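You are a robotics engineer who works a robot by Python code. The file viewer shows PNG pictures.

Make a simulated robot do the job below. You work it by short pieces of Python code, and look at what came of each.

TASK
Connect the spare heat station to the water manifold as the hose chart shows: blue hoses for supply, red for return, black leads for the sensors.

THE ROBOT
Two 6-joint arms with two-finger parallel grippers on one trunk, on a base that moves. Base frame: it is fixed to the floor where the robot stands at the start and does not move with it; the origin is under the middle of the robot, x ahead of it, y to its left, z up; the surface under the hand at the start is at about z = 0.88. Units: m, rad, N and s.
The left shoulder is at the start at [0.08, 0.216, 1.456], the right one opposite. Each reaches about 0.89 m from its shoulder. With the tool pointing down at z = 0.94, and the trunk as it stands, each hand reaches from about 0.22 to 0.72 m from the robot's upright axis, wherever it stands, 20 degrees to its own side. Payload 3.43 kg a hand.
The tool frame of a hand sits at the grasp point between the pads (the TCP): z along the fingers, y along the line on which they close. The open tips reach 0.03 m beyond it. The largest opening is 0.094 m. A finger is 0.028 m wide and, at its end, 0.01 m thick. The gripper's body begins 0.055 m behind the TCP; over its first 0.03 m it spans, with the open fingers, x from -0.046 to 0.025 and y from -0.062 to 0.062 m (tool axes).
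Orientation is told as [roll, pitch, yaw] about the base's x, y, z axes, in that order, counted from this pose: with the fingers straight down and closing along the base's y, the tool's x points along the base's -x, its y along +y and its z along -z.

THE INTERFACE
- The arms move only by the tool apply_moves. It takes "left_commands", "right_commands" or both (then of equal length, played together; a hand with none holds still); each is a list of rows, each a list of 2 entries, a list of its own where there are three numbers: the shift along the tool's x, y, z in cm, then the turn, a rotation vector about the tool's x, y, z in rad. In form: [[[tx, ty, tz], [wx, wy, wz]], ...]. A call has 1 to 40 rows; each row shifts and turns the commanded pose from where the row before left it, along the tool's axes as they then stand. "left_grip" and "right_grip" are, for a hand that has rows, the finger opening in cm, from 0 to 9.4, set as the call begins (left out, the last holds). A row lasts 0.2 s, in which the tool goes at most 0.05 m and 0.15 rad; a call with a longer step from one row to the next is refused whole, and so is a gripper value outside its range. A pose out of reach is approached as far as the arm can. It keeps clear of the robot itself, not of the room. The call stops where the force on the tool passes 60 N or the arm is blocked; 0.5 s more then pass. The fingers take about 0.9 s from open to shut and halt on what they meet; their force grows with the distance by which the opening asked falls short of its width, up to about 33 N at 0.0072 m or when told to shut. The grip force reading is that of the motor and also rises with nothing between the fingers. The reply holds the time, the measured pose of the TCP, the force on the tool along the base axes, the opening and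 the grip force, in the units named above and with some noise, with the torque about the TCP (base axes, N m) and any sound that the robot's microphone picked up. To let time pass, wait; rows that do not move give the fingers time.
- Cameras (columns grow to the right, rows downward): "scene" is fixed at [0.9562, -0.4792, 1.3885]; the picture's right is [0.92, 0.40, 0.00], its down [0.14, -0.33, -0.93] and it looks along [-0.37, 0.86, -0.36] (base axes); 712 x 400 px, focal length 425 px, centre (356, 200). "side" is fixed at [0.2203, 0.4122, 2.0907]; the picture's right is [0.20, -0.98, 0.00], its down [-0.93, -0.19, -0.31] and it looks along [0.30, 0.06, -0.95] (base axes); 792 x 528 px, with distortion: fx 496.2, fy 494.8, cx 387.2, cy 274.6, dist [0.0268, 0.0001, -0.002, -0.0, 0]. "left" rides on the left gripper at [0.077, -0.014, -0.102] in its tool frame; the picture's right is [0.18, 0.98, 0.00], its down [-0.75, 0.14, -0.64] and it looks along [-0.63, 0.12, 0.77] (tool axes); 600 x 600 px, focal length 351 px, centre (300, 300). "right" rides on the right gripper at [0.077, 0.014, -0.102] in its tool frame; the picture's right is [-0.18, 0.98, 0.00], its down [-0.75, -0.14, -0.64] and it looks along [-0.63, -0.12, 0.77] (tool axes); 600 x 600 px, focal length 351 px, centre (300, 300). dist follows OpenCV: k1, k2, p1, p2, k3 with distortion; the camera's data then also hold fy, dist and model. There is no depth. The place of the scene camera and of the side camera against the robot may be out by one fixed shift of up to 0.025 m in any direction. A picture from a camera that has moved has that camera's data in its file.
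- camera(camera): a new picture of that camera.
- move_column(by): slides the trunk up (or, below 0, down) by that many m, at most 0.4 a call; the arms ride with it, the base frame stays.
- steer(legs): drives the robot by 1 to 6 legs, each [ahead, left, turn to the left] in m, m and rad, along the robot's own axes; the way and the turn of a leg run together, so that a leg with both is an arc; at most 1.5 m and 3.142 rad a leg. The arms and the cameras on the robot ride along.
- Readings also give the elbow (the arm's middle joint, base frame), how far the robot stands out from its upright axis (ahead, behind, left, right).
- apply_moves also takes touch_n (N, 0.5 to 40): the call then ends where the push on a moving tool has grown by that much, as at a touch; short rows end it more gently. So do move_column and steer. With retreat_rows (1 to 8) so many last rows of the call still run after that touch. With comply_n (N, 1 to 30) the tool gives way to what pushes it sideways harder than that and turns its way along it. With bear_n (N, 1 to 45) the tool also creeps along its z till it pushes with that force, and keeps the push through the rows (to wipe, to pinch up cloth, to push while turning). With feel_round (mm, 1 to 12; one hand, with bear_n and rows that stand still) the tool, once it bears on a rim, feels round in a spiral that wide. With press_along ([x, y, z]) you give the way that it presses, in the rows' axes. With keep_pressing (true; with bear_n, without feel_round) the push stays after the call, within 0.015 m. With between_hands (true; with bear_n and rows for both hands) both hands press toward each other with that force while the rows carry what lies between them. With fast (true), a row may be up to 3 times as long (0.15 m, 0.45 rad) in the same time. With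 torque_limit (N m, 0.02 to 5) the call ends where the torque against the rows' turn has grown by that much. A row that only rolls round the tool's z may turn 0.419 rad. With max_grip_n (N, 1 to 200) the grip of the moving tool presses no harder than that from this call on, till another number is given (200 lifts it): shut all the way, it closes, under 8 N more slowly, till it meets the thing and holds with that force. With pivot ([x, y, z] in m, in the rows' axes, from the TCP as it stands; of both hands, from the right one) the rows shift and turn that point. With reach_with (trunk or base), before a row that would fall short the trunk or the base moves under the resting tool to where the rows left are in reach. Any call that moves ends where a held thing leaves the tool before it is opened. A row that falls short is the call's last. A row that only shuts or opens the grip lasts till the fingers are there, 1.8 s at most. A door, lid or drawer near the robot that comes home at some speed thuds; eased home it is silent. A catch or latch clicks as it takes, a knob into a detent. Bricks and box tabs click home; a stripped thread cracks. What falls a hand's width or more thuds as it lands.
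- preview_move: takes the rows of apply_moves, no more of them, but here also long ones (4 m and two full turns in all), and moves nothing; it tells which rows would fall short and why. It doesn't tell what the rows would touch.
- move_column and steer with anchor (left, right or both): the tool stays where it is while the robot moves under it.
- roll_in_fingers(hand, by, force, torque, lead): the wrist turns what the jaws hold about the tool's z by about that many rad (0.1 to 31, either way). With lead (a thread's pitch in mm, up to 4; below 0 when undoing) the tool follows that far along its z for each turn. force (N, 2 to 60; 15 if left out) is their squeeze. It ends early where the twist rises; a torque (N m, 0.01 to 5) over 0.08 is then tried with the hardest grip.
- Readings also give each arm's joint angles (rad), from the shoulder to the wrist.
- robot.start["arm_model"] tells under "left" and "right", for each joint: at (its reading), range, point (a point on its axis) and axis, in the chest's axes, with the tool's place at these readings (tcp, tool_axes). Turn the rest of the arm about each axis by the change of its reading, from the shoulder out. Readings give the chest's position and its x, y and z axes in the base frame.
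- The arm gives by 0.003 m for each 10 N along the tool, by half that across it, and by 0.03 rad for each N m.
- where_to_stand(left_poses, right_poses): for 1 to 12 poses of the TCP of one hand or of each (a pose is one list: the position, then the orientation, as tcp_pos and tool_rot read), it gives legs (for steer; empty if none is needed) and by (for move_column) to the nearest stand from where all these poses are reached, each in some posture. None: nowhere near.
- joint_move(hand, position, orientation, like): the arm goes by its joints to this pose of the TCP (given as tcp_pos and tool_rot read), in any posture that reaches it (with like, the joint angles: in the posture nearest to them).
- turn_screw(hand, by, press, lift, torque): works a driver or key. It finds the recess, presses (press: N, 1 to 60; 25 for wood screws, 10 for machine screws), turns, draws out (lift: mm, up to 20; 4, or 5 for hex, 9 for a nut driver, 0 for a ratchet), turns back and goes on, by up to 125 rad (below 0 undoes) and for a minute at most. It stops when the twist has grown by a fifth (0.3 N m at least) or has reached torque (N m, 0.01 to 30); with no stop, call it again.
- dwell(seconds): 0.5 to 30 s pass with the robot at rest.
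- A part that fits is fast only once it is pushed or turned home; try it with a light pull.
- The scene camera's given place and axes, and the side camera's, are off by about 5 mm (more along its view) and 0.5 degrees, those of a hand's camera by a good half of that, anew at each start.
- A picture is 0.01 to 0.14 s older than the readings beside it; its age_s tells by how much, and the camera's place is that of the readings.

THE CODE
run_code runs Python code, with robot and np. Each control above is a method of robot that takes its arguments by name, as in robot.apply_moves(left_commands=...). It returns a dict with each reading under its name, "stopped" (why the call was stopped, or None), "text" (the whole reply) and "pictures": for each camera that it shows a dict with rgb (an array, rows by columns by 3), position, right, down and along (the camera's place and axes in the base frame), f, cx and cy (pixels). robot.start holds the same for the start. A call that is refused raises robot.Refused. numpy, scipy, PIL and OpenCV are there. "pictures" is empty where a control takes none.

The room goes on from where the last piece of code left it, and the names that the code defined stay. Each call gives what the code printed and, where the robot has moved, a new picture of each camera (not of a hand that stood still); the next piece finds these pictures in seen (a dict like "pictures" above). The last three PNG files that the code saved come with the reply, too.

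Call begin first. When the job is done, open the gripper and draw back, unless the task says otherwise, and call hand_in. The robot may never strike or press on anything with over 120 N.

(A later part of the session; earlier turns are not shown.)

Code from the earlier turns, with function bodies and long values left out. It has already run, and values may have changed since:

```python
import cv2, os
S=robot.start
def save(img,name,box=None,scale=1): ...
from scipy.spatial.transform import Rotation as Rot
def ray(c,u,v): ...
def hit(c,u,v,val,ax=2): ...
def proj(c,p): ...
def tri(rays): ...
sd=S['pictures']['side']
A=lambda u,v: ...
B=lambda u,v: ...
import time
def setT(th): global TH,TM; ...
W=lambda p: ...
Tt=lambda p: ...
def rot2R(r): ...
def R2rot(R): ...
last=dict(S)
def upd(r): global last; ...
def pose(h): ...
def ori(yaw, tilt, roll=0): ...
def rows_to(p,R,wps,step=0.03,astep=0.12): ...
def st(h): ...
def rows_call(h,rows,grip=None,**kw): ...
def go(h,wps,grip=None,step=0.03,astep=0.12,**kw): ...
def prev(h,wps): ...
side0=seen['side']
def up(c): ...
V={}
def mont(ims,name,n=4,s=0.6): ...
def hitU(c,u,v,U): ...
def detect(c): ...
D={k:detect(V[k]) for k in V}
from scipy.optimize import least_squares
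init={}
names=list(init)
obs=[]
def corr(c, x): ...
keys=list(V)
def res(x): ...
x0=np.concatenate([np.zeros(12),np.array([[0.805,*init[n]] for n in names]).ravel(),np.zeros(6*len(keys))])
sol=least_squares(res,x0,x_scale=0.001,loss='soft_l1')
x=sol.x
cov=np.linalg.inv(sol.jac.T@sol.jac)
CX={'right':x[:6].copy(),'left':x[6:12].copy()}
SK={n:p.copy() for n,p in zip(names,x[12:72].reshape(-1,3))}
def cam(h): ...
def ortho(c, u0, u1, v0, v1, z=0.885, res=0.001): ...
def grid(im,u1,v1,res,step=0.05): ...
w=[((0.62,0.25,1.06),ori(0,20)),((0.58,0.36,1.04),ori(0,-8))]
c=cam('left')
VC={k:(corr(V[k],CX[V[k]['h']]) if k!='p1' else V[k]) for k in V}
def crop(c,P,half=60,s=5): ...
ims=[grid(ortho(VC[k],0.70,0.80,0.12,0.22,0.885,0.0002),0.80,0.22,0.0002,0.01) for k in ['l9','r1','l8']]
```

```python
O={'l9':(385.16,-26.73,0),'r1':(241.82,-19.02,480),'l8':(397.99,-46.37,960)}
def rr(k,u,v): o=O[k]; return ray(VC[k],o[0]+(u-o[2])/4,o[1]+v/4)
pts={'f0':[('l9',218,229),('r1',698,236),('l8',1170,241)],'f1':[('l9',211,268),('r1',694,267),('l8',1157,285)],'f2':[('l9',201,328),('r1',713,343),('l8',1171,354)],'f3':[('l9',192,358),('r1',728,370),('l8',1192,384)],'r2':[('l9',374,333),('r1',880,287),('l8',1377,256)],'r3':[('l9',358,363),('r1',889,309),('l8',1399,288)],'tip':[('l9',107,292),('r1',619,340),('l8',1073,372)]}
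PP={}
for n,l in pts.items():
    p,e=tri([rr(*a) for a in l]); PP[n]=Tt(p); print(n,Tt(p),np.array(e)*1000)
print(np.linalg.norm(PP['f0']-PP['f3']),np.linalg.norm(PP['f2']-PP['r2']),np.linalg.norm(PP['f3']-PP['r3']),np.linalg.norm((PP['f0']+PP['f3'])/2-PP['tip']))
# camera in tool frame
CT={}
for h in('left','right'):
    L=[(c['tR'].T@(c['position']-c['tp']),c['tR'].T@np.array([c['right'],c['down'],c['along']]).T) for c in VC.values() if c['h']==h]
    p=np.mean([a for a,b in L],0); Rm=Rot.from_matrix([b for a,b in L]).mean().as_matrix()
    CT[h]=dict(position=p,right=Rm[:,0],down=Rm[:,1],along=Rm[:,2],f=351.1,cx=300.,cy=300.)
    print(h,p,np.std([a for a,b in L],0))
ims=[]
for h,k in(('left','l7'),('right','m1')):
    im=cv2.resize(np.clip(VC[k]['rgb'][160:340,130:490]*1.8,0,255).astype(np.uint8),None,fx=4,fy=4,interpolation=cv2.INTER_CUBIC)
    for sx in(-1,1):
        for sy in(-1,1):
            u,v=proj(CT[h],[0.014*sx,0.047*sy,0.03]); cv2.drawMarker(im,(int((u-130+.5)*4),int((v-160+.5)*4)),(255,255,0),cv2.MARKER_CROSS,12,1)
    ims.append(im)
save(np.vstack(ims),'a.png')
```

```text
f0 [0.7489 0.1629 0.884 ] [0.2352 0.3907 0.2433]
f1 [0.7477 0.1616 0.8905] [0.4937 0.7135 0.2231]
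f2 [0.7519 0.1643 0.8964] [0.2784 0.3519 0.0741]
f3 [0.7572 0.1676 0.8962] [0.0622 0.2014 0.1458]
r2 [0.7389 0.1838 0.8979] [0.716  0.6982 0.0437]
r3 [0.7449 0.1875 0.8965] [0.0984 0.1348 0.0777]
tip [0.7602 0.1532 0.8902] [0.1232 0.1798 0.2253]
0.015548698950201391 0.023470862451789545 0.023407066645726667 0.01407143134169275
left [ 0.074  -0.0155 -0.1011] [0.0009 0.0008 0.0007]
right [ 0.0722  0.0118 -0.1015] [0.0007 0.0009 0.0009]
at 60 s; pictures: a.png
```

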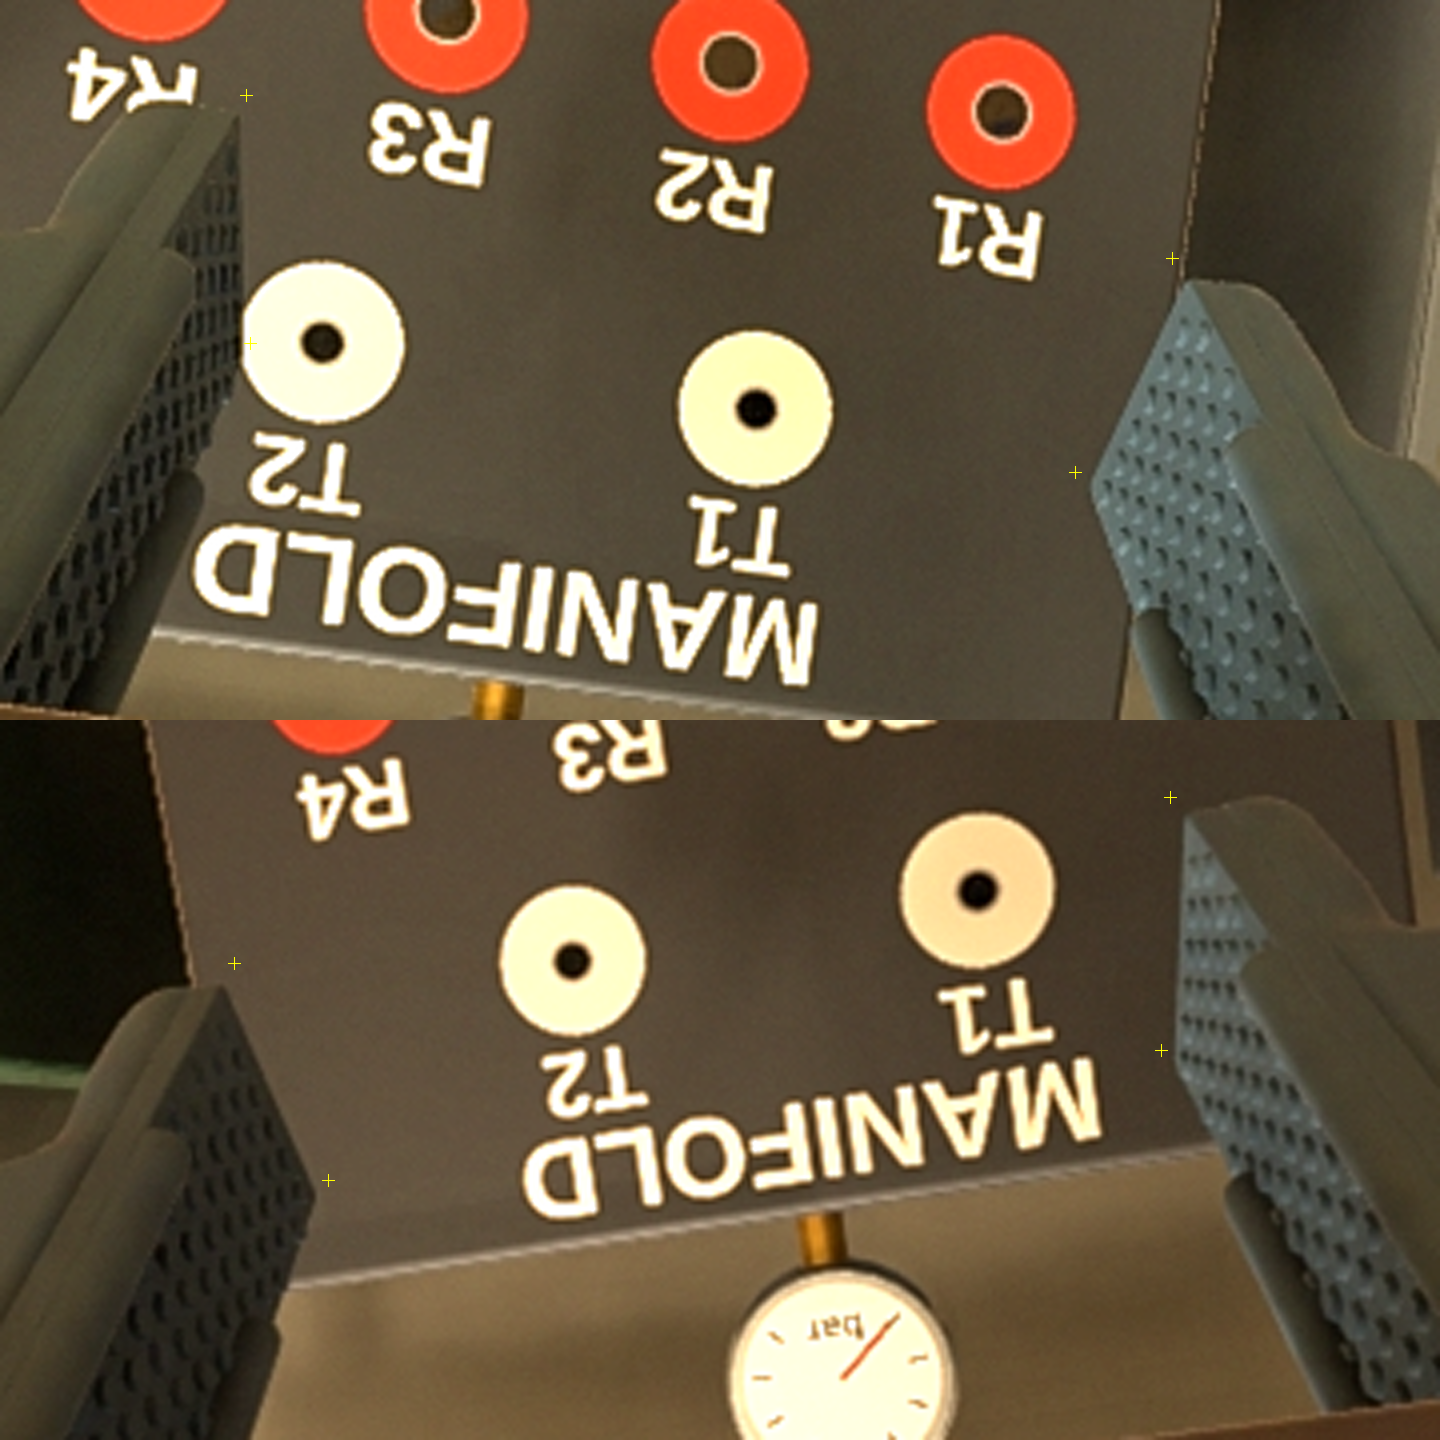

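```python
sp={'coilI':A(208,943),'coilO':A(191,917),'coilT':A(174,889),'capI':A(419,898),'capO':A(411,872),'S1':A(613,857),'S2':A(675,845),'S3':A(738,831),'S4':A(801,819),'R1':A(614,829),'R2':A(679,816),'R3':A(745,802),'R4':A(811,789),'T1':A(666,789),'T2':A(771,766),'recI':A(990,778),'recO':A(1007,747),'trI':A(1189,737),'trO':A(1214,703),'trT':A(1243,667)}
ex=[(B(718,176),[0.746,0.1755,0.89])]
for (u,v),(us,vs) in [((558,146),B(362,498)),((545,195),B(338,462))]:
    ex.append(((us,vs),Tt(hit(VC['p1'],u,v,0.89))))
f=lambda x:np.concatenate([proj(corr(sd,x),W(SK[n]))-(np.array(uv)-0.36) for n,uv in sp.items()]+[proj(corr(sd,x),W(p))-(np.array(uv)-0.33) for uv,p in ex]+[x/np.array([0.02]*3+[0.01]*3)*0.4])
s2=least_squares(f,np.zeros(6),x_scale=0.01); print(s2.x,np.abs(f(s2.x)).max()); CX['side']=s2.x
def cam(h):
    c=robot.camera(camera=h)
    p=dict(c['pictures'][h])
    if h in CX: p=corr(p,CX[h])
    if h in('left','right'): p['tp'],p['tR']=pose(h); p['h']=h
    return p
def top(c=None,name='top.png',box=(0.33,1.03,-0.42,0.75),res=0.0008):
    c=c or cam('side')
    save(grid(ortho(c,*box,0.888,res),box[1],box[3],res),name)
s0=corr(side0,CX['side'])
top(s0)
Cc=lambda u,v:Tt(hit(s0,170+u/4.5-.4,220+v/4.5-.4,0.888))
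tr_={'b1':[(480,400),(380,315),(280,215),(245,200),(160,128),(105,120),(75,160),(100,215),(195,260),(240,305),(340,395),(435,465)],'r1':[(264,560),(228,390),(220,290),(195,185),(172,130),(185,80),(220,60),(250,80),(295,160),(293,260),(315,330),(320,420),(338,525)],'b3':[(1018,236),(880,360),(800,415),(760,460),(660,535),(640,580),(680,615),(740,595),(800,525),(880,460),(960,390),(1068,290)],'b2':[(480,635),(640,545),(780,480),(870,415),(940,393),(980,415),(975,465),(920,512),(800,560),(690,622),(525,692)],'r2':[(1258,607),(1130,603),(1060,582),(970,575),(880,525),(750,503),(715,535),(735,580),(800,603),(950,633),(1050,662),(1240,686)],'k1':[(435,925),(560,815),(680,700),(770,615),(840,565),(880,585),(875,635),(820,705),(745,760),(670,835),(490,985)]}
for n,l in tr_.items():
    P=np.array([Cc(*p) for p in l]); print(n,np.linalg.norm(np.diff(P,axis=0),axis=1).sum())
AM=S['arm_model']
def fk(h,q):
    m=AM[h]; p=np.array(m['tcp']); R=np.array(m['tool_axes']).T
    for i in (6,5,4,3,1,0):
        a=np.array(m['axis'][i]); a=a/np.linalg.norm(a); o=np.array(m['point'][i])
        Q=Rot.from_rotvec(a*(q[i]-m['at'][i])).as_matrix(); p=o+Q@(p-o); R=Q@R
    return p,R
def chest(du=0,dv=0,dz=0,dyaw=0):
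    Rc=np.array(last['chest axes']).T
    return np.array(last['chest position'])+W([du,dv,dz]),Rot.from_euler('z',np.radians(dyaw)).as_matrix()@Rc
IDX=[0,1,3,4,5,6]
def ik(h,pT,R,ch=None,q0=None):
    pc,Rc=ch or chest()
    p=Rc.T@(W(pT)-pc); Rr=Rc.T@R
    rg=np.array(AM[h]['range'])[IDX]
    def f(z):
        q=np.zeros(7); q[IDX]=z; a,b=fk(h,q)
        return np.concatenate([a-p,0.2*Rot.from_matrix(b@Rr.T).as_rotvec()])
    if q0 is None:
        sh=np.array(AM[h]['point'][1]); az=np.arctan2(p[1]-sh[1],p[0]-sh[0]); fy=np.arctan2(-Rr[0,1],Rr[1,1])
        z0=np.array([az*(1 if h=='left' else -1),0.3,1.4,0,-1.5,np.clip((fy-az+np.pi)%(2*np.pi)-np.pi,-2.9,2.9)])
    else: z0=np.array(q0)[IDX]
    z0=np.clip(z0,rg[:,0]+1e-3,rg[:,1]-1e-3)
    s=least_squares(f,z0,bounds=(rg[:,0],rg[:,1]))
    q=np.zeros(7); q[IDX]=s.x
    return q,np.linalg.norm(s.fun),min((s.x-rg[:,0]).min(),(rg[:,1]-s.x).min())
for h in('left','right'):
    p,R=pose(h); print(ik(h,Tt(p),R),last[h+'_joint angles'])
```

```text
[-0.0126 -0.0022  0.0089 -0.0072  0.0076  0.0009] 1.3830379510784496
b1 0.5902987876617009
r1 0.6034526390178527
b3 0.5933356520760931
b2 0.5999086430039575
r2 0.6099864224544477
k1 0.587470384519319
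(array([ 0.0364,  0.2603,  0.    ,  1.7204,  0.0002, -2.0071, -0.0453]), np.float64(0.0004922255786452346), np.float64(1.0420254303866727e-07)) [0.035, 0.26, 0.0, 1.721, 0.002, -2.011, -0.044]
(array([ 0.4527, -0.0102,  0.    ,  2.1767,  0.2195, -1.6889, -0.3674]), np.float64(9.685806678209019e-14), np.float64(0.31821248733032936)) [0.45, -0.01, 0.0, 2.175, 0.218, -1.684, -0.367]
at 60 s; pictures: top.png
```

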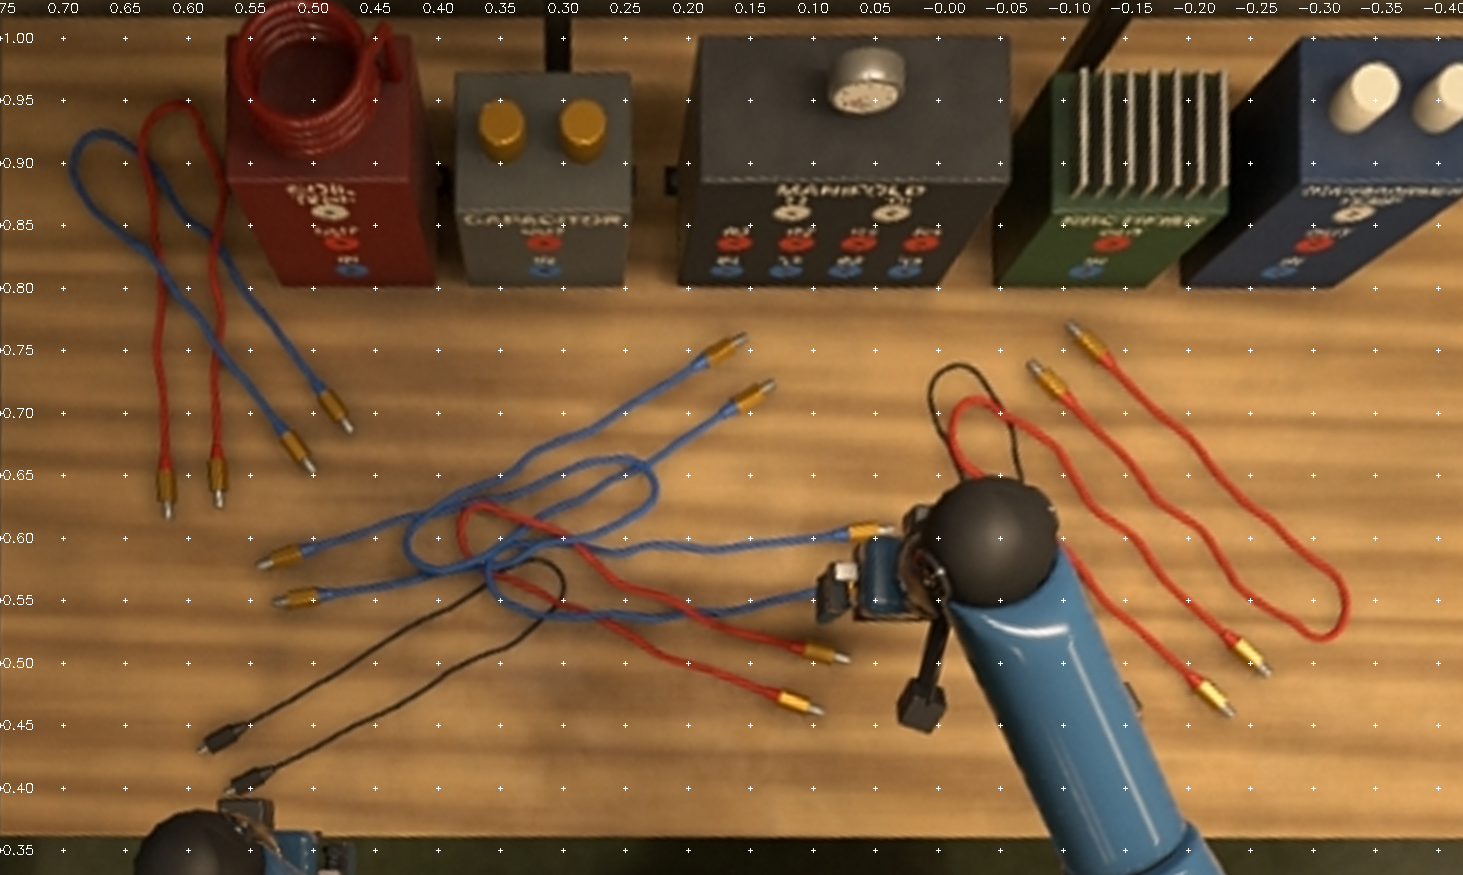

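```python
TZ=0.883; TILT=23.0
def gpose(u,v,yaw,tilt=TILT,clear=0.001,front=0.002,L=0.0234,tz=None):
    # (u,v): middle of the plug body; returns TCP (table frame) and orientation
    t=np.radians(tilt); f=np.array([np.cos(np.radians(yaw)),np.sin(np.radians(yaw)),0])
    fc=0.014*np.cos(t)+0.03*np.sin(t)
    low=0.014*np.sin(t)+0.03*np.cos(t)
    p=np.array([u,v,0])+f*(L/2-front-fc); p[2]=(tz or TZ)+clear+low
    return p,ori(yaw,tilt)
PL={'b1a':(0.672,0.515,-147),'b1b':(0.70,0.483,-145),'r1a':(0.638,0.617,180),'r1b':(0.648,0.576,180),'b2a':(0.585,0.522,110),'b2b':(0.552,0.512,103),'b3a':(0.746,0.1755,-58),'b3b':(0.714,0.152,-55),'b4a':(0.606,0.06,-88),'b4b':(0.563,0.07,-80),'r2a':(0.508,0.095,-103),'r2b':(0.468,0.115,-107),'k1a':(0.44,0.57,120),'k1b':(0.408,0.55,120),'r3a':(0.757,-0.118,42),'r3b':(0.725,-0.088,42),'r4a':(0.508,-0.25,-138),'r4b':(0.475,-0.22,-138)}
for n,(u,v,y) in PL.items():
    p,R=gpose(u,v,y)
    s=n
    for h in('left','right'):
        q,e,m=ik(h,p,R); s+=f"  {h} e{e*1000:.0f} m{m:.2f} {q[IDX].round(2)}"
    print(s)
for n in ['coilI','capI','S1','S2','S3','S4','recI','trI']:
    p,R=gpose(0.802-0.0117,SK[n][1],0,tz=SK[n][2]-0.007); s=n
    for h in('left','right'):
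        q,e,m=ik(h,p,R); s+=f"  {h} e{e*1000:.0f} m{m:.2f} {q[IDX].round(2)}"
    print(s)
```

```text
b1a  left e48 m0.02 [ 0.39  0.91  0.22  0.07 -1.36 -2.98]  right e228 m0.00 [-0.8   1.03  0.15  0.29 -0.89  3.  ]
b1b  left e56 m0.11 [ 0.33  0.92  0.22  0.1  -1.33 -2.9 ]  right e221 m0.00 [-0.76  1.02  0.17  0.22 -0.92  3.  ]
r1a  left e51 m0.18 [ 0.48  0.92  0.22 -0.18 -1.32  2.7 ]  right e278 m0.00 [-0.85  0.98  0.03  1.03 -0.5   3.  ]
r1b  left e45 m0.18 [ 0.41  0.91  0.22 -0.16 -1.34  2.76]  right e260 m0.00 [-0.8   0.98  0.03  0.96 -0.56  3.  ]
b2a  left e0 m0.46 [ 0.24  0.35  1.15 -0.4  -1.54  1.69]  right e104 m0.18 [-0.89  0.92  0.22  0.39 -0.71 -1.21]
b2b  left e0 m0.45 [ 0.23  0.2   1.35 -0.4  -1.55  1.56]  right e78 m0.18 [-0.93  0.91  0.22  0.37 -0.7  -1.06]
b3a  left e0 m0.66 [-0.12  0.62  0.69  0.35 -1.08 -1.03]  right e55 m0.18 [-0.59  0.91  0.22 -0.43 -1.01  1.78]
b3b  left e0 m0.86 [-0.18  0.48  0.95  0.31 -1.15 -0.87]  right e26 m0.18 [-0.59  0.89  0.22 -0.44 -1.06  1.75]
b4a  left e0 m0.65 [-0.36  0.35  1.15  0.38 -1.35 -1.24]  right e156 m0.00 [-0.74  0.77  0.03 -0.88 -1.12 -3.  ]
b4b  left e0 m0.65 [-0.39  0.17  1.39  0.35 -1.36 -1.06]  right e165 m0.00 [-0.85  0.72  0.03 -0.91 -1.16 -3.  ]
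r2a  left e0 m0.46 [-0.35  0.1   1.48  0.4  -1.54 -1.46]  right e121 m0.00 [-0.85  0.82  0.03 -0.48 -1.38 -3.  ]
r2b  left e0 m0.41 [-0.33 -0.    1.61  0.4  -1.59 -1.54]  right e119 m0.00 [-0.9   0.44  0.89 -0.28 -1.78 -3.  ]
k1a  left e0 m0.39 [ 0.47  0.04  1.56 -0.4  -1.62  1.6 ]  right e84 m0.18 [-1.09  0.91  0.22  0.4  -0.73 -1.2 ]
k1b  left e0 m0.38 [ 0.46 -0.06  1.67 -0.4  -1.63  1.61]  right e61 m0.18 [-1.11  0.9   0.22  0.4  -0.77 -1.18]
r3a  left e108 m0.18 [-0.74  0.93  0.22 -0.42 -0.84  1.64]  right e0 m0.76 [ 0.14  0.56  0.8   0.34 -1.12 -0.97]
r3b  left e78 m0.18 [-0.75  0.92  0.22 -0.43 -0.9   1.65]  right e0 m0.82 [ 0.09  0.42  1.04  0.31 -1.19 -0.89]
r4a  left e60 m0.18 [-0.9   0.91  0.22  0.43 -0.96 -1.7 ]  right e154 m0.00 [-0.05  0.73  0.03 -0.67 -1.35 -3.  ]
r4b  left e31 m0.18 [-0.9   0.89  0.22  0.44 -1.03 -1.71]  right e172 m0.00 [-0.21  0.07  1.31 -0.51 -1.72 -3.  ]
coilI  left e0 m0.71 [ 0.26  0.65  0.74  0.12 -1.01 -0.31]  right e151 m0.18 [-0.79  0.98  0.22 -0.32 -0.61  0.95]
capI  left e0 m0.87 [-0.02  0.56  0.91 -0.   -1.07  0.01]  right e72 m0.18 [-0.65  0.95  0.22 -0.3  -0.69  0.82]
S1  left e0 m0.71 [-0.27  0.65  0.75 -0.12 -1.01  0.31]  right e15 m0.18 [-0.48  0.93  0.22 -0.26 -0.76  0.64]
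S2  left e0 m0.56 [-0.35  0.73  0.6  -0.16 -0.96  0.41]  right e0 m0.18 [-0.42  0.92  0.22 -0.23 -0.78  0.56]
S3  left e2 m0.18 [-0.42  0.92  0.22 -0.23 -0.78  0.55]  right e0 m0.59 [-0.34  0.72  0.63 -0.16 -0.97  0.42]
S4  left e16 m0.18 [-0.49  0.93  0.22 -0.25 -0.76  0.63]  right e0 m0.74 [-0.26  0.64  0.77 -0.12 -1.03  0.31]
recI  left e73 m0.18 [-0.66  0.95  0.22 -0.3  -0.69  0.81]  right e0 m0.90 [-0.    0.55  0.93 -0.01 -1.08  0.01]
trI  left e151 m0.18 [-0.8   0.99  0.22 -0.32 -0.61  0.94]  right e0 m0.75 [ 0.27  0.63  0.78  0.12 -1.03 -0.31]
at 60 s; pictures: none, as the robot has not moved
```

```python
import inspect
def ik(h,pT,R,ch=None,q0=None):
    pc,Rc=ch or chest()
    p=Rc.T@(W(pT)-pc); Rr=Rc.T@R
    rg=np.array(AM[h]['range'])[IDX]; sg=(1 if h=='left' else -1)
    def f(z):
        q=np.zeros(7); q[IDX]=z; a,b=fk(h,q)
        return np.concatenate([a-p,0.2*Rot.from_matrix(b@Rr.T).as_rotvec()])
    if q0 is None:
        sh=np.array(AM[h]['point'][1]); az=np.arctan2(p[1]-sh[1],p[0]-sh[0]); fy=np.arctan2(-Rr[0,1],Rr[1,1])
        z0=np.array([az*sg,0.3,1.4,0,-1.5,sg*np.clip((fy-az+np.pi)%(2*np.pi)-np.pi,-2.9,2.9)])
    else: z0=np.array(q0)[IDX]
    z0=np.clip(z0,rg[:,0]+1e-3,rg[:,1]-1e-3)
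    s=least_squares(f,z0,bounds=(rg[:,0],rg[:,1]))
    q=np.zeros(7); q[IDX]=s.x
    return q,np.linalg.norm(s.fun),min((s.x-rg[:,0]).min(),(rg[:,1]-s.x).min())
def rel(h,d,step=0.03,**kw):
    p,R=pose(h); return rows_call(h,rows_to(p,R,[(p+W(d),None)],step),**kw)
go('left',[((0.70,0.40,1.0),ori(0,TILT)),((0.70,0.40,0.935),ori(0,TILT))],grip=3.0); st('left')
r=rel('left',(0,0,-0.028),step=0.002,touch_n=3); print(r['text'][:600]); st('left')
upd(robot.dwell(seconds=0.5)); st('left')
rel('left',(0,0,0.06))
go('right',[((0.68,-0.32,1.02),ori(0,TILT)),((0.68,-0.32,0.935),ori(0,TILT))],grip=3.0); st('right')
r=rel('right',(0,0,-0.028),step=0.002,touch_n=3); st('right')
upd(robot.dwell(seconds=0.5)); st('right')
rel('right',(0,0,0.10)); st('right')
print(0.014*np.sin(np.radians(23))+0.03*np.cos(np.radians(23)))
```

```text
left T[0.6989 0.4009 0.9346] yaw -0.2 tilt 22.9 F[0.7 0.  0. ] w 0.03 gf 0.1 q [0.169, 0.323, 0.0, 1.241, 0.077, -1.169, -0.195] t 62.3 stop None
STOP stopped in row 14 (left hand): the force on the tool changed by as much as was asked; the commanded pose now lies on the row's line, as far along as the tool got
time_s: 65.7
left_tcp_pos: [0.4749, 0.6515, 0.9121]
left_tool_rot: [0.0, -0.399, 0.418]
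left_force: [-0.2, 0.5, 0.4]
left_moment: [0.01, 0.0, 0.04]
left_width: 0.03
left_gripper_force: 0.1
left_joint angles: [0.171, 0.335, 0.0, 1.155, 0.079, -1.098, -0.202]
left_elbow: [0.1414, 0.4416, 1.1642]
right_tcp_pos: [0.6043, -0.0025, 1.1006]
right_tool_rot: [0.003, -0.519, 0.422]
right_force: [0.6, -0.8, -0.7]
right_moment: [0.0, -0.01, 0.02]
right_width: 0.0939
right_gripper_force: 0.1
right_joint angles: [0.45, -0.01, 0.0, 2.175, 0.218, -1.684, -0.367]
right_elbow: [0.2296, -0.0347, 1.1332]
left joi
left T[0.6995 0.4008 0.9121] yaw -0.2 tilt 22.9 F[0.  0.5 0.4] w 0.03 gf 0.1 q [0.171, 0.335, 0.0, 1.155, 0.079, -1.098, -0.202] t 65.7 stop stopped in row 14 (left hand): the force on the tool changed by as much as was asked; the commanded pose now lies on the row's line, as far along as the tool got
left T[0.6995 0.4008 0.9121] yaw -0.2 tilt 22.9 F[ 0.3 -0.   1.2] w 0.03 gf 0.0 q [0.171, 0.335, 0.0, 1.155, 0.079, -1.098, -0.202] t 66.2 stop None
right T[ 0.6798 -0.3203  0.9354] yaw 0.0 tilt 23.1 F[-0.1 -0.1 -0.1] w 0.0298 gf 0.1 q [0.452, 0.375, 0.0, 1.166, 0.182, -1.178, -0.483] t 70.1 stop None
STOP stopped in row 14 (right hand): the force on the tool changed by as much as was asked; the commanded pose now lies on the row's line, as far along as the tool got
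right T[ 0.6801 -0.3201  0.9128] yaw 0.1 tilt 23.0 F[ 1.1 -0.4  0.6] w 0.0298 gf 0.0 q [0.449, 0.391, 0.0, 1.068, 0.187, -1.1, -0.496] t 73.4 stop stopped in row 14 (right hand): the force on the tool changed by as much as was asked; the commanded pose now lies on the row's line, as far along as the tool got
right T[ 0.6802 -0.3201  0.9128] yaw 0.1 tilt 23.0 F[-0.2 -0.5  1. ] w 0.0298 gf 0.1 q [0.449, 0.391, 0.0, 1.07, 0.187, -1.1, -0.496] t 73.9 stop None
right T[ 0.6796 -0.3179  1.0122] yaw 0.1 tilt 23.0 F[ 0.1 -0.  -0.6] w 0.0298 gf 0.1 q [0.445, 0.368, 0.0, 1.415, 0.166, -1.419, -0.433] t 75.2 stop None
0.03308538140242304
at 75 s; pictures: scene, right, left, side
```

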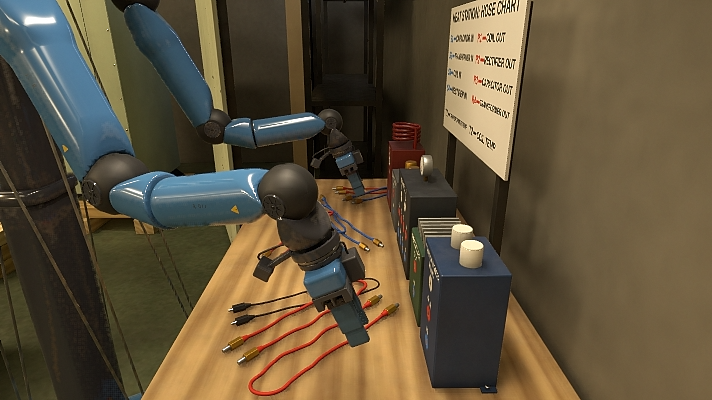

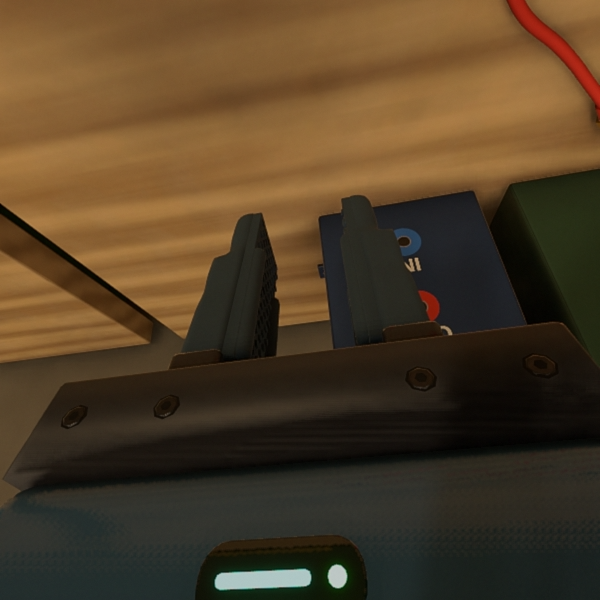

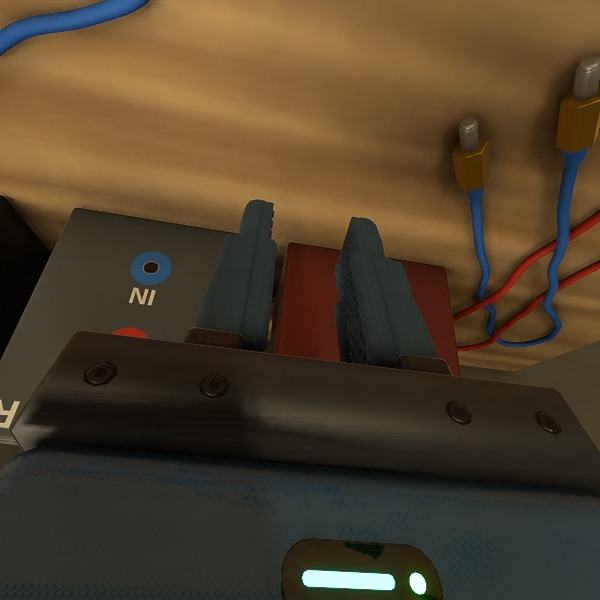

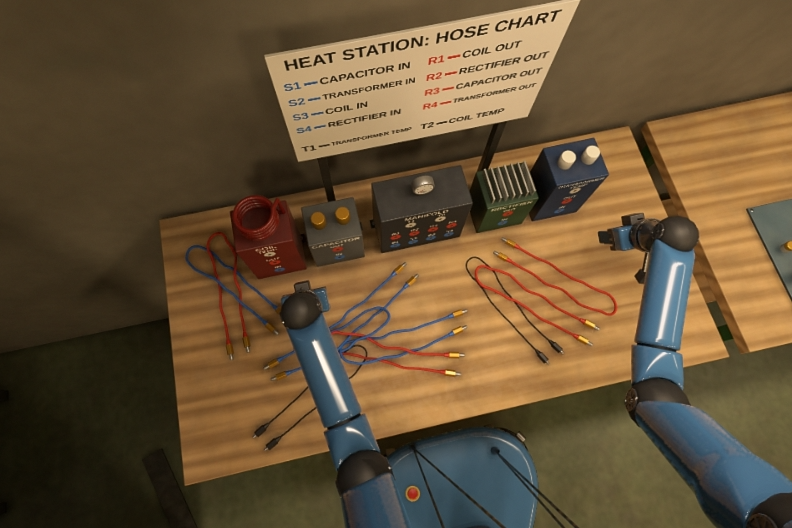

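```python
print(hit(CT['left'],78,331,-0.055),hit(CT['left'],580,397,-0.055),hit(CT['left'],12,343,-0.05))
FC=0.0228; GZ=0.9131; LB=0.0234; LN=0.014; RH=0.00778
def gpose(u,v,yaw,front=0.002,L=LB):
    f=np.array([np.cos(np.radians(yaw)),np.sin(np.radians(yaw)),0])
    p=np.array([u,v,0])+f*(L/2-front-FC); p[2]=GZ
    return p,ori(yaw,TILT)
from scipy.optimize import minimize
KIND={'h':dict(LB=0.0234,LN=0.014,RH=0.00778,RN=0.004)}
def plugpts(c0,yaw,roll,pitch=0,kind='h'):
    K=KIND[kind]
    Rm=Rot.from_euler('ZYX',[yaw,-pitch,roll],degrees=True).as_matrix()
    a=np.radians(np.arange(6)*60.); b=np.radians(np.arange(16)*22.5)
    body=np.array([[s*K['LB']/2,K['RH']*np.cos(t),K['RH']*np.sin(t)] for s in(-1,1) for t in a])
    nose=np.array([[K['LB']/2+s,r*np.cos(t),r*np.sin(t)] for s,r in((0,K['RN']),(K['LN']-0.0012,K['RN']),(K['LN'],K['RN']-0.001)) for t in b])
    return body@Rm.T+c0,nose@Rm.T+c0
def projN(c,P):
    q=P@TM.T-c['position']; z=q@c['along']
    return np.stack([c['cx']+c['f']*(q@c['right'])/z,c['cy']+c['f']*(q@c['down'])/z],1)
def hull(p): return cv2.convexHull(p.astype(np.float32))[:,0,:]
def sdist(poly,X):
    e=np.roll(poly,-1,0)-poly; n=np.stack([e[:,1],-e[:,0]],1); n/=np.linalg.norm(n,axis=1)[:,None]+1e-9
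    if ((poly.mean(0)-poly[0])@n[0])>0: n=-n
    return (X@n.T-(poly*n).sum(1)).max(1)
def scores(c,kind):
    im=cv2.GaussianBlur(c['rgb'].astype(np.float32),(0,0),0.6); R_,G_,B_=im[...,0]+1,im[...,1],im[...,2]
    br=B_/R_; gr=G_/R_
    if kind=='h': sb=np.clip((0.235-br)/0.06,-1,1)*(gr>0.45)-(gr<=0.45)*1.0
    else: sb=np.minimum(np.clip((br-0.47)/0.08,-1,1),np.clip((85-R_)/20,-1,1))
    sn=np.minimum(np.clip((br-0.5)/0.06,-1,1),np.clip((1.05-br)/0.1,-1,1))
    sn=np.minimum(sn,np.clip((1.0-gr)/0.05,-1,1))
    return sb,sn
def overlay(c,c0,yaw,roll,pitch=0,kind='h',half=55,s=5,extra=()):
    im,o=crop(c,c0,half,s); im=np.ascontiguousarray(np.clip(im*1.35,0,255).astype(np.uint8))
    for P,col in zip(plugpts(c0,yaw,roll,pitch,kind),((0,255,0),(0,255,255))):
        cv2.polylines(im,[np.round((hull(projN(c,P))-o)*s).astype(np.int32)],True,col,1)
    for P in extra:
        cv2.drawMarker(im,tuple(np.round((proj(c,W(P))-o)*s).astype(int).tolist()),(255,0,255),cv2.MARKER_CROSS,14,1)
    return im[::-1,::-1]
def fitplug(c,u,v,yaw,kind='h',z=0.8899,search=0.012):
    sb,sn=scores(c,kind)
    uu,vv=proj(c,W([u,v,z])); H=75
    ys,xs=np.mgrid[max(0,int(vv)-H):min(600,int(vv)+H),max(0,int(uu)-H):min(600,int(uu)+H)]
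    X=np.stack([xs.ravel(),ys.ravel()],1).astype(float); b=sb[ys,xs].ravel(); n=sn[ys,xs].ravel()
    def cost(x,soft=1.0):
        Pb,Pn=plugpts(np.array([x[0]/1000,x[1]/1000,z]),x[2],0,0,kind)
        mb=np.clip(0.5-sdist(hull(projN(c,Pb)),X)/soft,0,1); mn=np.clip(0.5-sdist(hull(projN(c,Pn)),X)/soft,0,1)
        return -(mb*(1-mn)*b).sum()-(mn*(1-mb)*n).sum()-(mb*mn*np.maximum(b,n)).sum()
    g=np.arange(-search,search+1e-6,0.004)
    best=min(([1000*(u+a),1000*(v+d),yaw] for a in g for d in g),key=cost)
    for k in range(2):
        s=minimize(cost,best,method='Nelder-Mead',options=dict(initial_simplex=np.array(best)+np.vstack([np.zeros(3),np.diag([2,2,8.])/(1+2*k)]),xatol=0.05,fatol=0.3)); best=s.x
    return best[0]/1000,best[1]/1000,best[2],s.fun
def chk(h,wps):
    q=last[h+'_joint angles']; p0,Rp=pose(h); p0=Tt(p0); ok=True
    for p,R in wps:
        p=np.array(p,float); R=Rp if R is None else R
        rv=Rot.from_matrix(Rp.T@R).as_rotvec(); n=int(max(1,np.linalg.norm(p-p0)/0.08,np.linalg.norm(rv)/0.4))
        for i in range(1,n+1):
            q,e,m=ik(h,p0+(p-p0)*i/n,Rp@Rot.from_rotvec(rv*i/n).as_matrix(),q0=q)
            if e>0.002: ok=False; print('IK fail',p,i,n,round(e,3),q.round(2))
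        p0,Rp=p,R
    return ok
def sgo(h,wps,**kw):
    t=prev(h,wps)
    if 'every row' not in t: raise RuntimeError(t)
    return go(h,wps,**kw)
u,v,y=PL['b3a']; p,R=gpose(u,v,y)
sgo('left',[((0.68,0.33,1.0),ori(-20,TILT)),(p+[-0.03,0.015,0.05],R)],grip=3.4); st('left')
c=cam('left'); f_=fitplug(c,u,v,y); print(f_)
f2=fitplug(c,*PL['b3b']); print(f2)
save(np.hstack([overlay(c,np.array([f[0],f[1],0.8899]),f[2],0) for f in(f_,f2)]),'a.png')
```

```text
[ 0.0202 -0.0478 -0.055 ] [ 0.0188  0.0587 -0.055 ] [ 0.0079 -0.066  -0.05  ]
left T[0.7069 0.2001 0.9623] yaw -58.0 tilt 23.2 F[ 0.6 -0.5  0.2] w 0.0336 gf 0.0 q [-0.106, 0.443, 0.0, 1.147, 0.323, -1.34, -0.948] t 77.5 stop None
(np.float64(0.7521057789315405), np.float64(0.16664859809074645), np.float64(-57.85707230736271), np.float64(-333.3876089549756))
(np.float64(0.7138894059031385), np.float64(0.14511024682512846), np.float64(-60.47179777819609), np.float64(110.28729995927242))
at 78 s; pictures: scene, left, side, a.png
```

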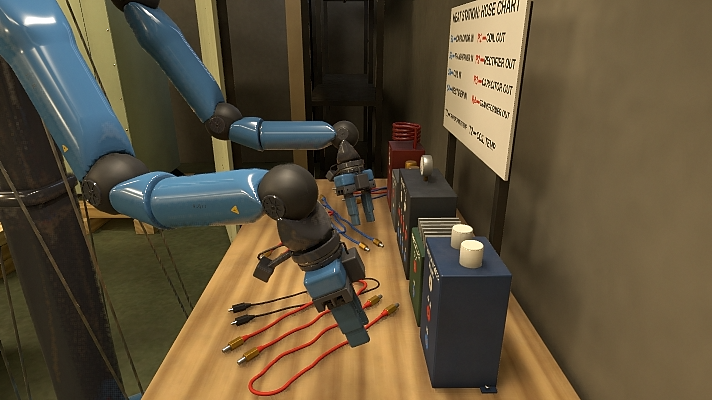

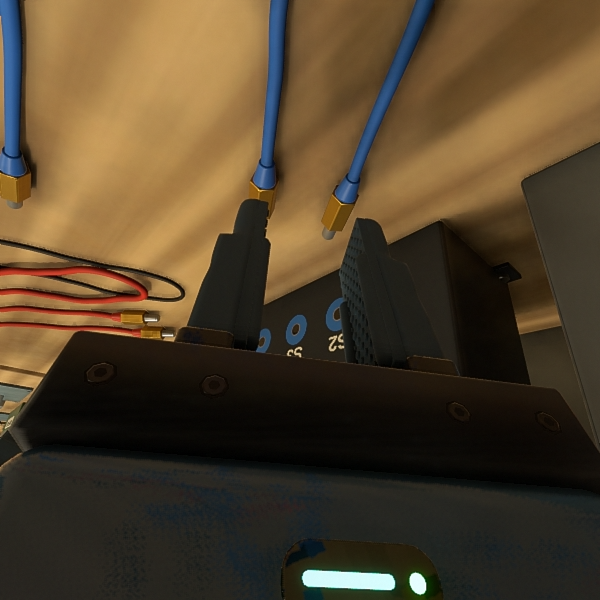

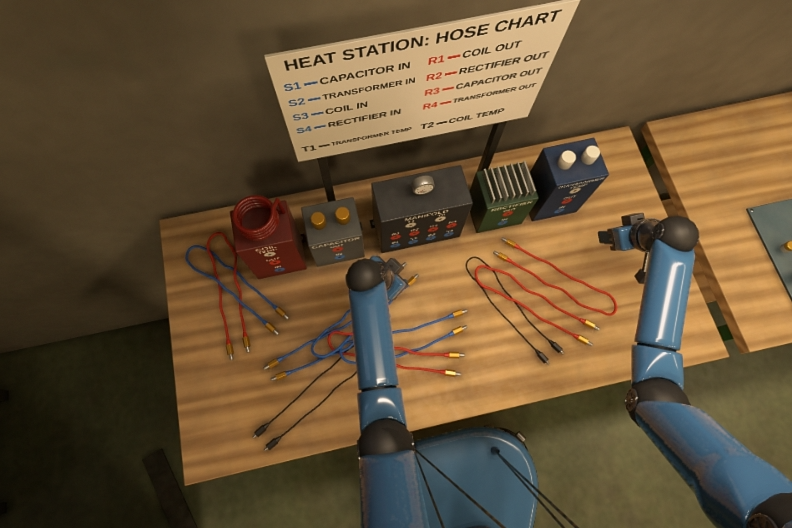

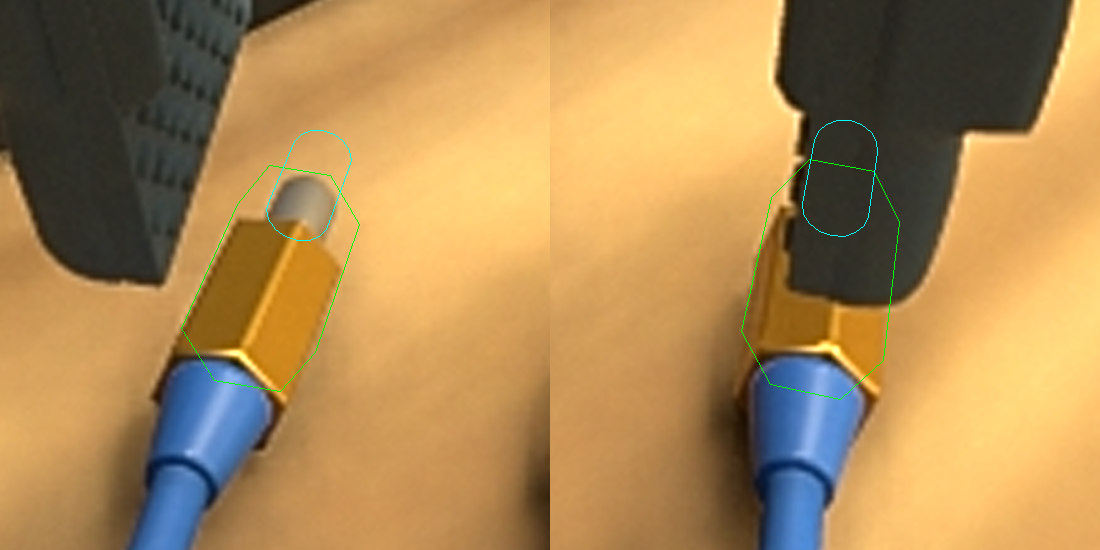

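```python
KIND={'h':dict(LB=0.0234,LN=0.014,RH=0.0078,RN=0.004,LT=0.012,RT=0.0062,RT2=0.004,z=0.890)}
def plugpts(c0,yaw,roll=0,pitch=0,kind='h',K=None):
    K=K or KIND[kind]
    Rm=Rot.from_euler('ZYX',[yaw,-pitch,roll+30],degrees=True).as_matrix()
    a=np.radians(np.arange(6)*60.); b=np.radians(np.arange(16)*22.5)
    body=np.array([[s*K['LB']/2,K['RH']*np.cos(t),K['RH']*np.sin(t)] for s in(-1,1) for t in a])
    nose=np.array([[K['LB']/2+s,r*np.cos(t),r*np.sin(t)] for s,r in((0,K['RN']),(K['LN']-0.0012,K['RN']),(K['LN'],K['RN']-0.001)) for t in b])
    boot=np.array([[-K['LB']/2-s,r*np.cos(t),r*np.sin(t)] for s,r in((0,K['RT']),(K['LT'],K['RT2'])) for t in b])
    return body@Rm.T+c0,nose@Rm.T+c0,boot@Rm.T+c0
def scores(c,kind):
    im=cv2.GaussianBlur(c['rgb'].astype(np.float32),(0,0),0.5); R_,G_,B_=im[...,0]+1,im[...,1],im[...,2]
    br=B_/R_; gr=G_/R_
    hose=np.maximum(np.clip((br-0.95)/0.3,-1,1)-(B_<50)*2,np.clip((0.45-gr)/0.08,-1,1)).clip(-1,1)
    if kind=='h': sb=np.minimum(np.clip((0.245-br)/0.06,-1,1),-hose)
    else: sb=np.minimum(np.clip((br-0.5)/0.08,-1,1),np.clip((85-R_)/20,-1,1)); hose=sb
    sn=np.minimum(np.clip((br-0.56)/0.06,-1,1),np.clip((0.98-gr)/0.04,-1,1))
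    fin=(gr>0.95)&(im.max(2)<75)&(br<1.3)
    if kind=='h':
        for s in(sb,sn,hose): s[fin]=0
    return sb,sn,hose
def mkcost(c,P0,kind,H=70):
    sb,sn,sh=scores(c,kind)
    uu,vv=proj(c,W(P0))
    ys,xs=np.mgrid[max(0,int(vv)-H):min(600,int(vv)+H),max(0,int(uu)-H):min(600,int(uu)+H)]
    X=np.stack([xs.ravel(),ys.ravel()],1).astype(np.float32); S3=np.stack([s[ys,xs].ravel() for s in(sb,sn,sh)])
    cp=Tt(c['position'])
    def cost(c0,yaw,roll=0,pitch=0,K=None,use=None):
        Ps=plugpts(c0,yaw,roll,pitch,kind,K); hs=[hull(projN(c,P)) for P in Ps]
        lo=np.min([h.min(0) for h in hs],0)-2; hi=np.max([h.max(0) for h in hs],0)+2
        sel=((X>=lo)&(X<=hi)).all(1); XX=X[sel]; SS=S3[:,sel]
        if len(XX)==0: return 0.
        ms=[np.clip(0.5-sdist(h,XX),0,1) for h in hs]
        ax=Ps[1].mean(0)-Ps[0].mean(0); ax/=np.linalg.norm(ax); t=(cp-c0)@ax
        order=[2,0,1] if t<-0.012 else([1,0,2] if t>0.012 else [0,1,2])
        rem=np.ones(len(XX)); tot=0
        for i in order:
            tot+=(rem*ms[i]*SS[i]).sum()*(0.5 if i==2 else 1); rem=rem*(1-ms[i])
        return -tot
    return cost
def overlay(c,c0,yaw,roll=0,pitch=0,kind='h',half=45,s=5,extra=()):
    im,o=crop(c,c0,half,s); im=np.ascontiguousarray(np.clip(im*1.3,0,255).astype(np.uint8))
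    for P,col in zip(plugpts(c0,yaw,roll,pitch,kind),((0,255,0),(0,255,255),(255,255,255))):
        cv2.polylines(im,[np.round((hull(projN(c,P))-o)*s).astype(np.int32)],True,col,1)
    for P in extra:
        cv2.drawMarker(im,tuple(np.round((proj(c,W(P))-o)*s).astype(int).tolist()),(255,0,255),cv2.MARKER_CROSS,14,1)
    return im[::-1,::-1]
def nm(f,x0,d,n=2,xatol=0.03,fatol=0.2):
    x=np.array(x0,float)
    for k in range(n):
        s=minimize(f,x,method='Nelder-Mead',options=dict(initial_simplex=x+np.vstack([np.zeros(len(x)),np.diag(d)/(1+k)]),xatol=xatol,fatol=fatol,maxfev=250*len(x))); x=s.x
    return x,s.fun
cs=[c,VC['l9'],VC['r1'],VC['r5']]
costs=[mkcost(k,[0.746,0.1755,0.89],'h') for k in cs]
def KK(x): return dict(LB=x[4]/1e3,LN=x[5]/1e3,RH=x[6]/1e3,RN=x[7]/1e3,LT=0.012,RT=x[8]/1e3,RT2=0.004,z=x[2]/1e3)
t0=time.time()
xx,fv=nm(lambda x:sum(k(x[:3]/1000,x[3],0,0,KK(x)) for k in costs),[746,175.5,890,-58,23.4,14,7.8,4,6.2],[1,1,1,3,1,1,.5,.3,.3],3)
print(xx,fv,time.time()-t0); KIND['h']=KK(xx)
save(np.hstack([overlay(k,xx[:3]/1000,xx[3],half=45,s=4) for k in cs]),'a.png')
```

```text
[747.6628 174.9158 890.1863 -57.2429  23.1821  13.9346   8.2479   2.6454   6.1631] -5775.1934309025855 16.6425883769989
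at 78 s; pictures: a.png
```

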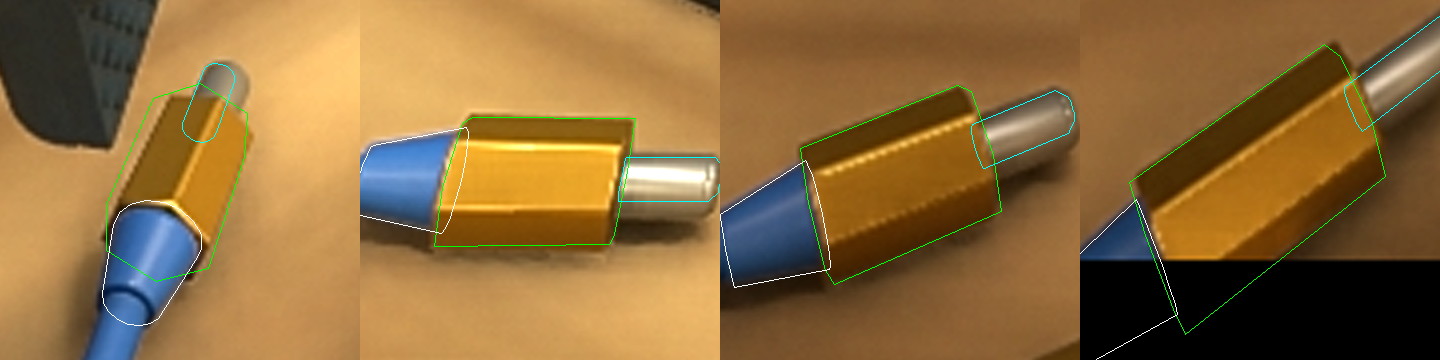

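```python
KIND['h'].update(RN=0.0038,RH=0.008)
for r0 in(-25,0,25):
    xx,fv=nm(lambda x:sum(k(x[:3]/1000,x[3],x[4],0,{**KIND['h'],'RH':x[5]/1e3}) for k in costs),[747.6,174.9,890,-57,r0,8],[1,1,1,3,8,.4],2); print(xx,fv)
save(np.hstack([overlay(k,xx[:3]/1000,xx[3],xx[4],half=45,s=4) for k in cs]),'a.png')
# rear-face corners clicked in the close view, put on the rear plane
o=np.array(proj(c,W([0.7521057789315405,0.16664859809074645,0.8899])))-55
ax=np.array([np.cos(np.radians(-57.3)),np.sin(np.radians(-57.3)),0]); lat=np.array([-ax[1],ax[0],0]); c0=np.array([0.7476,0.1749,0.890])
for a,b in[(175,357),(235,350),(287,400),(263,448),(153,397)]:
    oo,d=ray(c,o[0]+(549-a)/5,o[1]+(549-b)/5); oo=Tt(oo); d=Tt(d); t=((c0-ax*0.0116-oo)@ax)/(d@ax); P=oo+t*d-c0; print(round(P@lat*1e3,1),round(P[2]*1e3,1))
```

```text
[747.5965 174.8244 890.0043 -58.5213 -40.977    7.8749] -5662.079699441635
[747.5826 174.8267 890.0052 -58.5402  19.0391   7.8723] -5658.2380108669495
[747.579  174.8213 890.0166 -58.5528  19.054    7.8763] -5658.227943319848
5.1 4.4
-1.4 6.8
-7.3 1.0
-4.8 -6.5
7.6 -1.8
at 78 s; pictures: a.png
```

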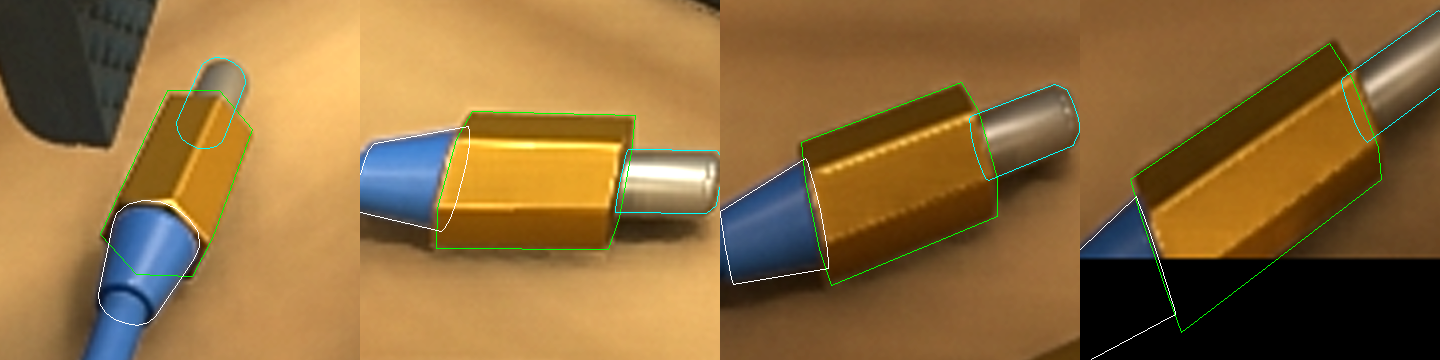

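```python
KIND['h'].update(RH=0.00787,LB=0.0232,z=0.890)
def fitplug(c,u,v,yaw,kind='h',search=0.012):
    z=KIND[kind]['z']; k=mkcost(c,[u,v,z],kind,85)
    f=lambda x:k(np.array([x[0]/1e3,x[1]/1e3,z]),x[2],x[3])
    g=np.arange(-search,search+1e-6,0.003)
    b=min(([1e3*(u+a),1e3*(v+d),yaw+e,15] for a in g for d in g for e in(-15,0,15)),key=f)
    x,fv=min((nm(f,[*b[:3],r],[1.5,1.5,6,10],2,0.05,0.3) for r in(-15,15)),key=lambda t:t[1])
    return x[0]/1e3,x[1]/1e3,x[2],(x[3]+30)%60-30,fv
def fine(h,p,R=None,tol=0.0005,n=3,**kw):
    for i in range(n):
        upd(robot.dwell(seconds=0.5))
        q,Q=pose(h); e=np.linalg.norm(Tt(q)-p); ea=0 if R is None else np.linalg.norm(Rot.from_matrix(Q.T@R).as_rotvec())
        if e<tol and ea<0.006: break
        go(h,[(p,R)],**kw)
    return e
print(fitplug(c,*PL['b3a']))
p,R=gpose(0.7476,0.1748,-58.5)
go('left',[(p+[-0.003,0.003,0.022],R)],step=0.015,touch_n=4); st('left')
e=fine('left',p+[0,0,0.02],R); st('left')
go('left',[(p,R)],step=0.004,touch_n=4); st('left'); print(p)
c=cam('left'); f_=fitplug(c,0.7476,0.1748,-58.5,search=0.003); print(f_)
save(overlay(c,np.array([f_[0],f_[1],0.89]),f_[2],f_[3],half=70),'a.png')
```

```text
(np.float64(0.7469307318276868), np.float64(0.17553742430562283), np.float64(-59.06393805667547), np.float64(19.478712429182742), np.float64(-807.3637953413188))
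left T[0.7389 0.1897 0.9355] yaw -58.3 tilt 23.0 F[-0.1 -0.3  0.1] w 0.0336 gf 0.2 q [-0.12, 0.6, 0.0, 0.792, 0.344, -1.162, -1.007] t 79.6 stop None
left T[0.7432 0.1868 0.9341] yaw -58.4 tilt 22.9 F[ 0.3  0.5 -0.5] w 0.0336 gf 0.0 q [-0.124, 0.621, 0.0, 0.752, 0.346, -1.143, -1.011] t 82.6 stop None
left T[0.7393 0.1853 0.9122] yaw -58.3 tilt 22.7 F[0.4 0.  0.1] w 0.0336 gf 0.1 q [-0.131, 0.642, 0.0, 0.646, 0.349, -1.054, -1.037] t 84.2 stop None
[0.7408 0.186  0.9131]
(np.float64(0.7478018899871234), np.float64(0.17756774452217983), np.float64(-59.37984604789095), np.float64(18.12818132884749), np.float64(-1331.1827655421093))
at 84 s; pictures: scene, left, side, a.png
```

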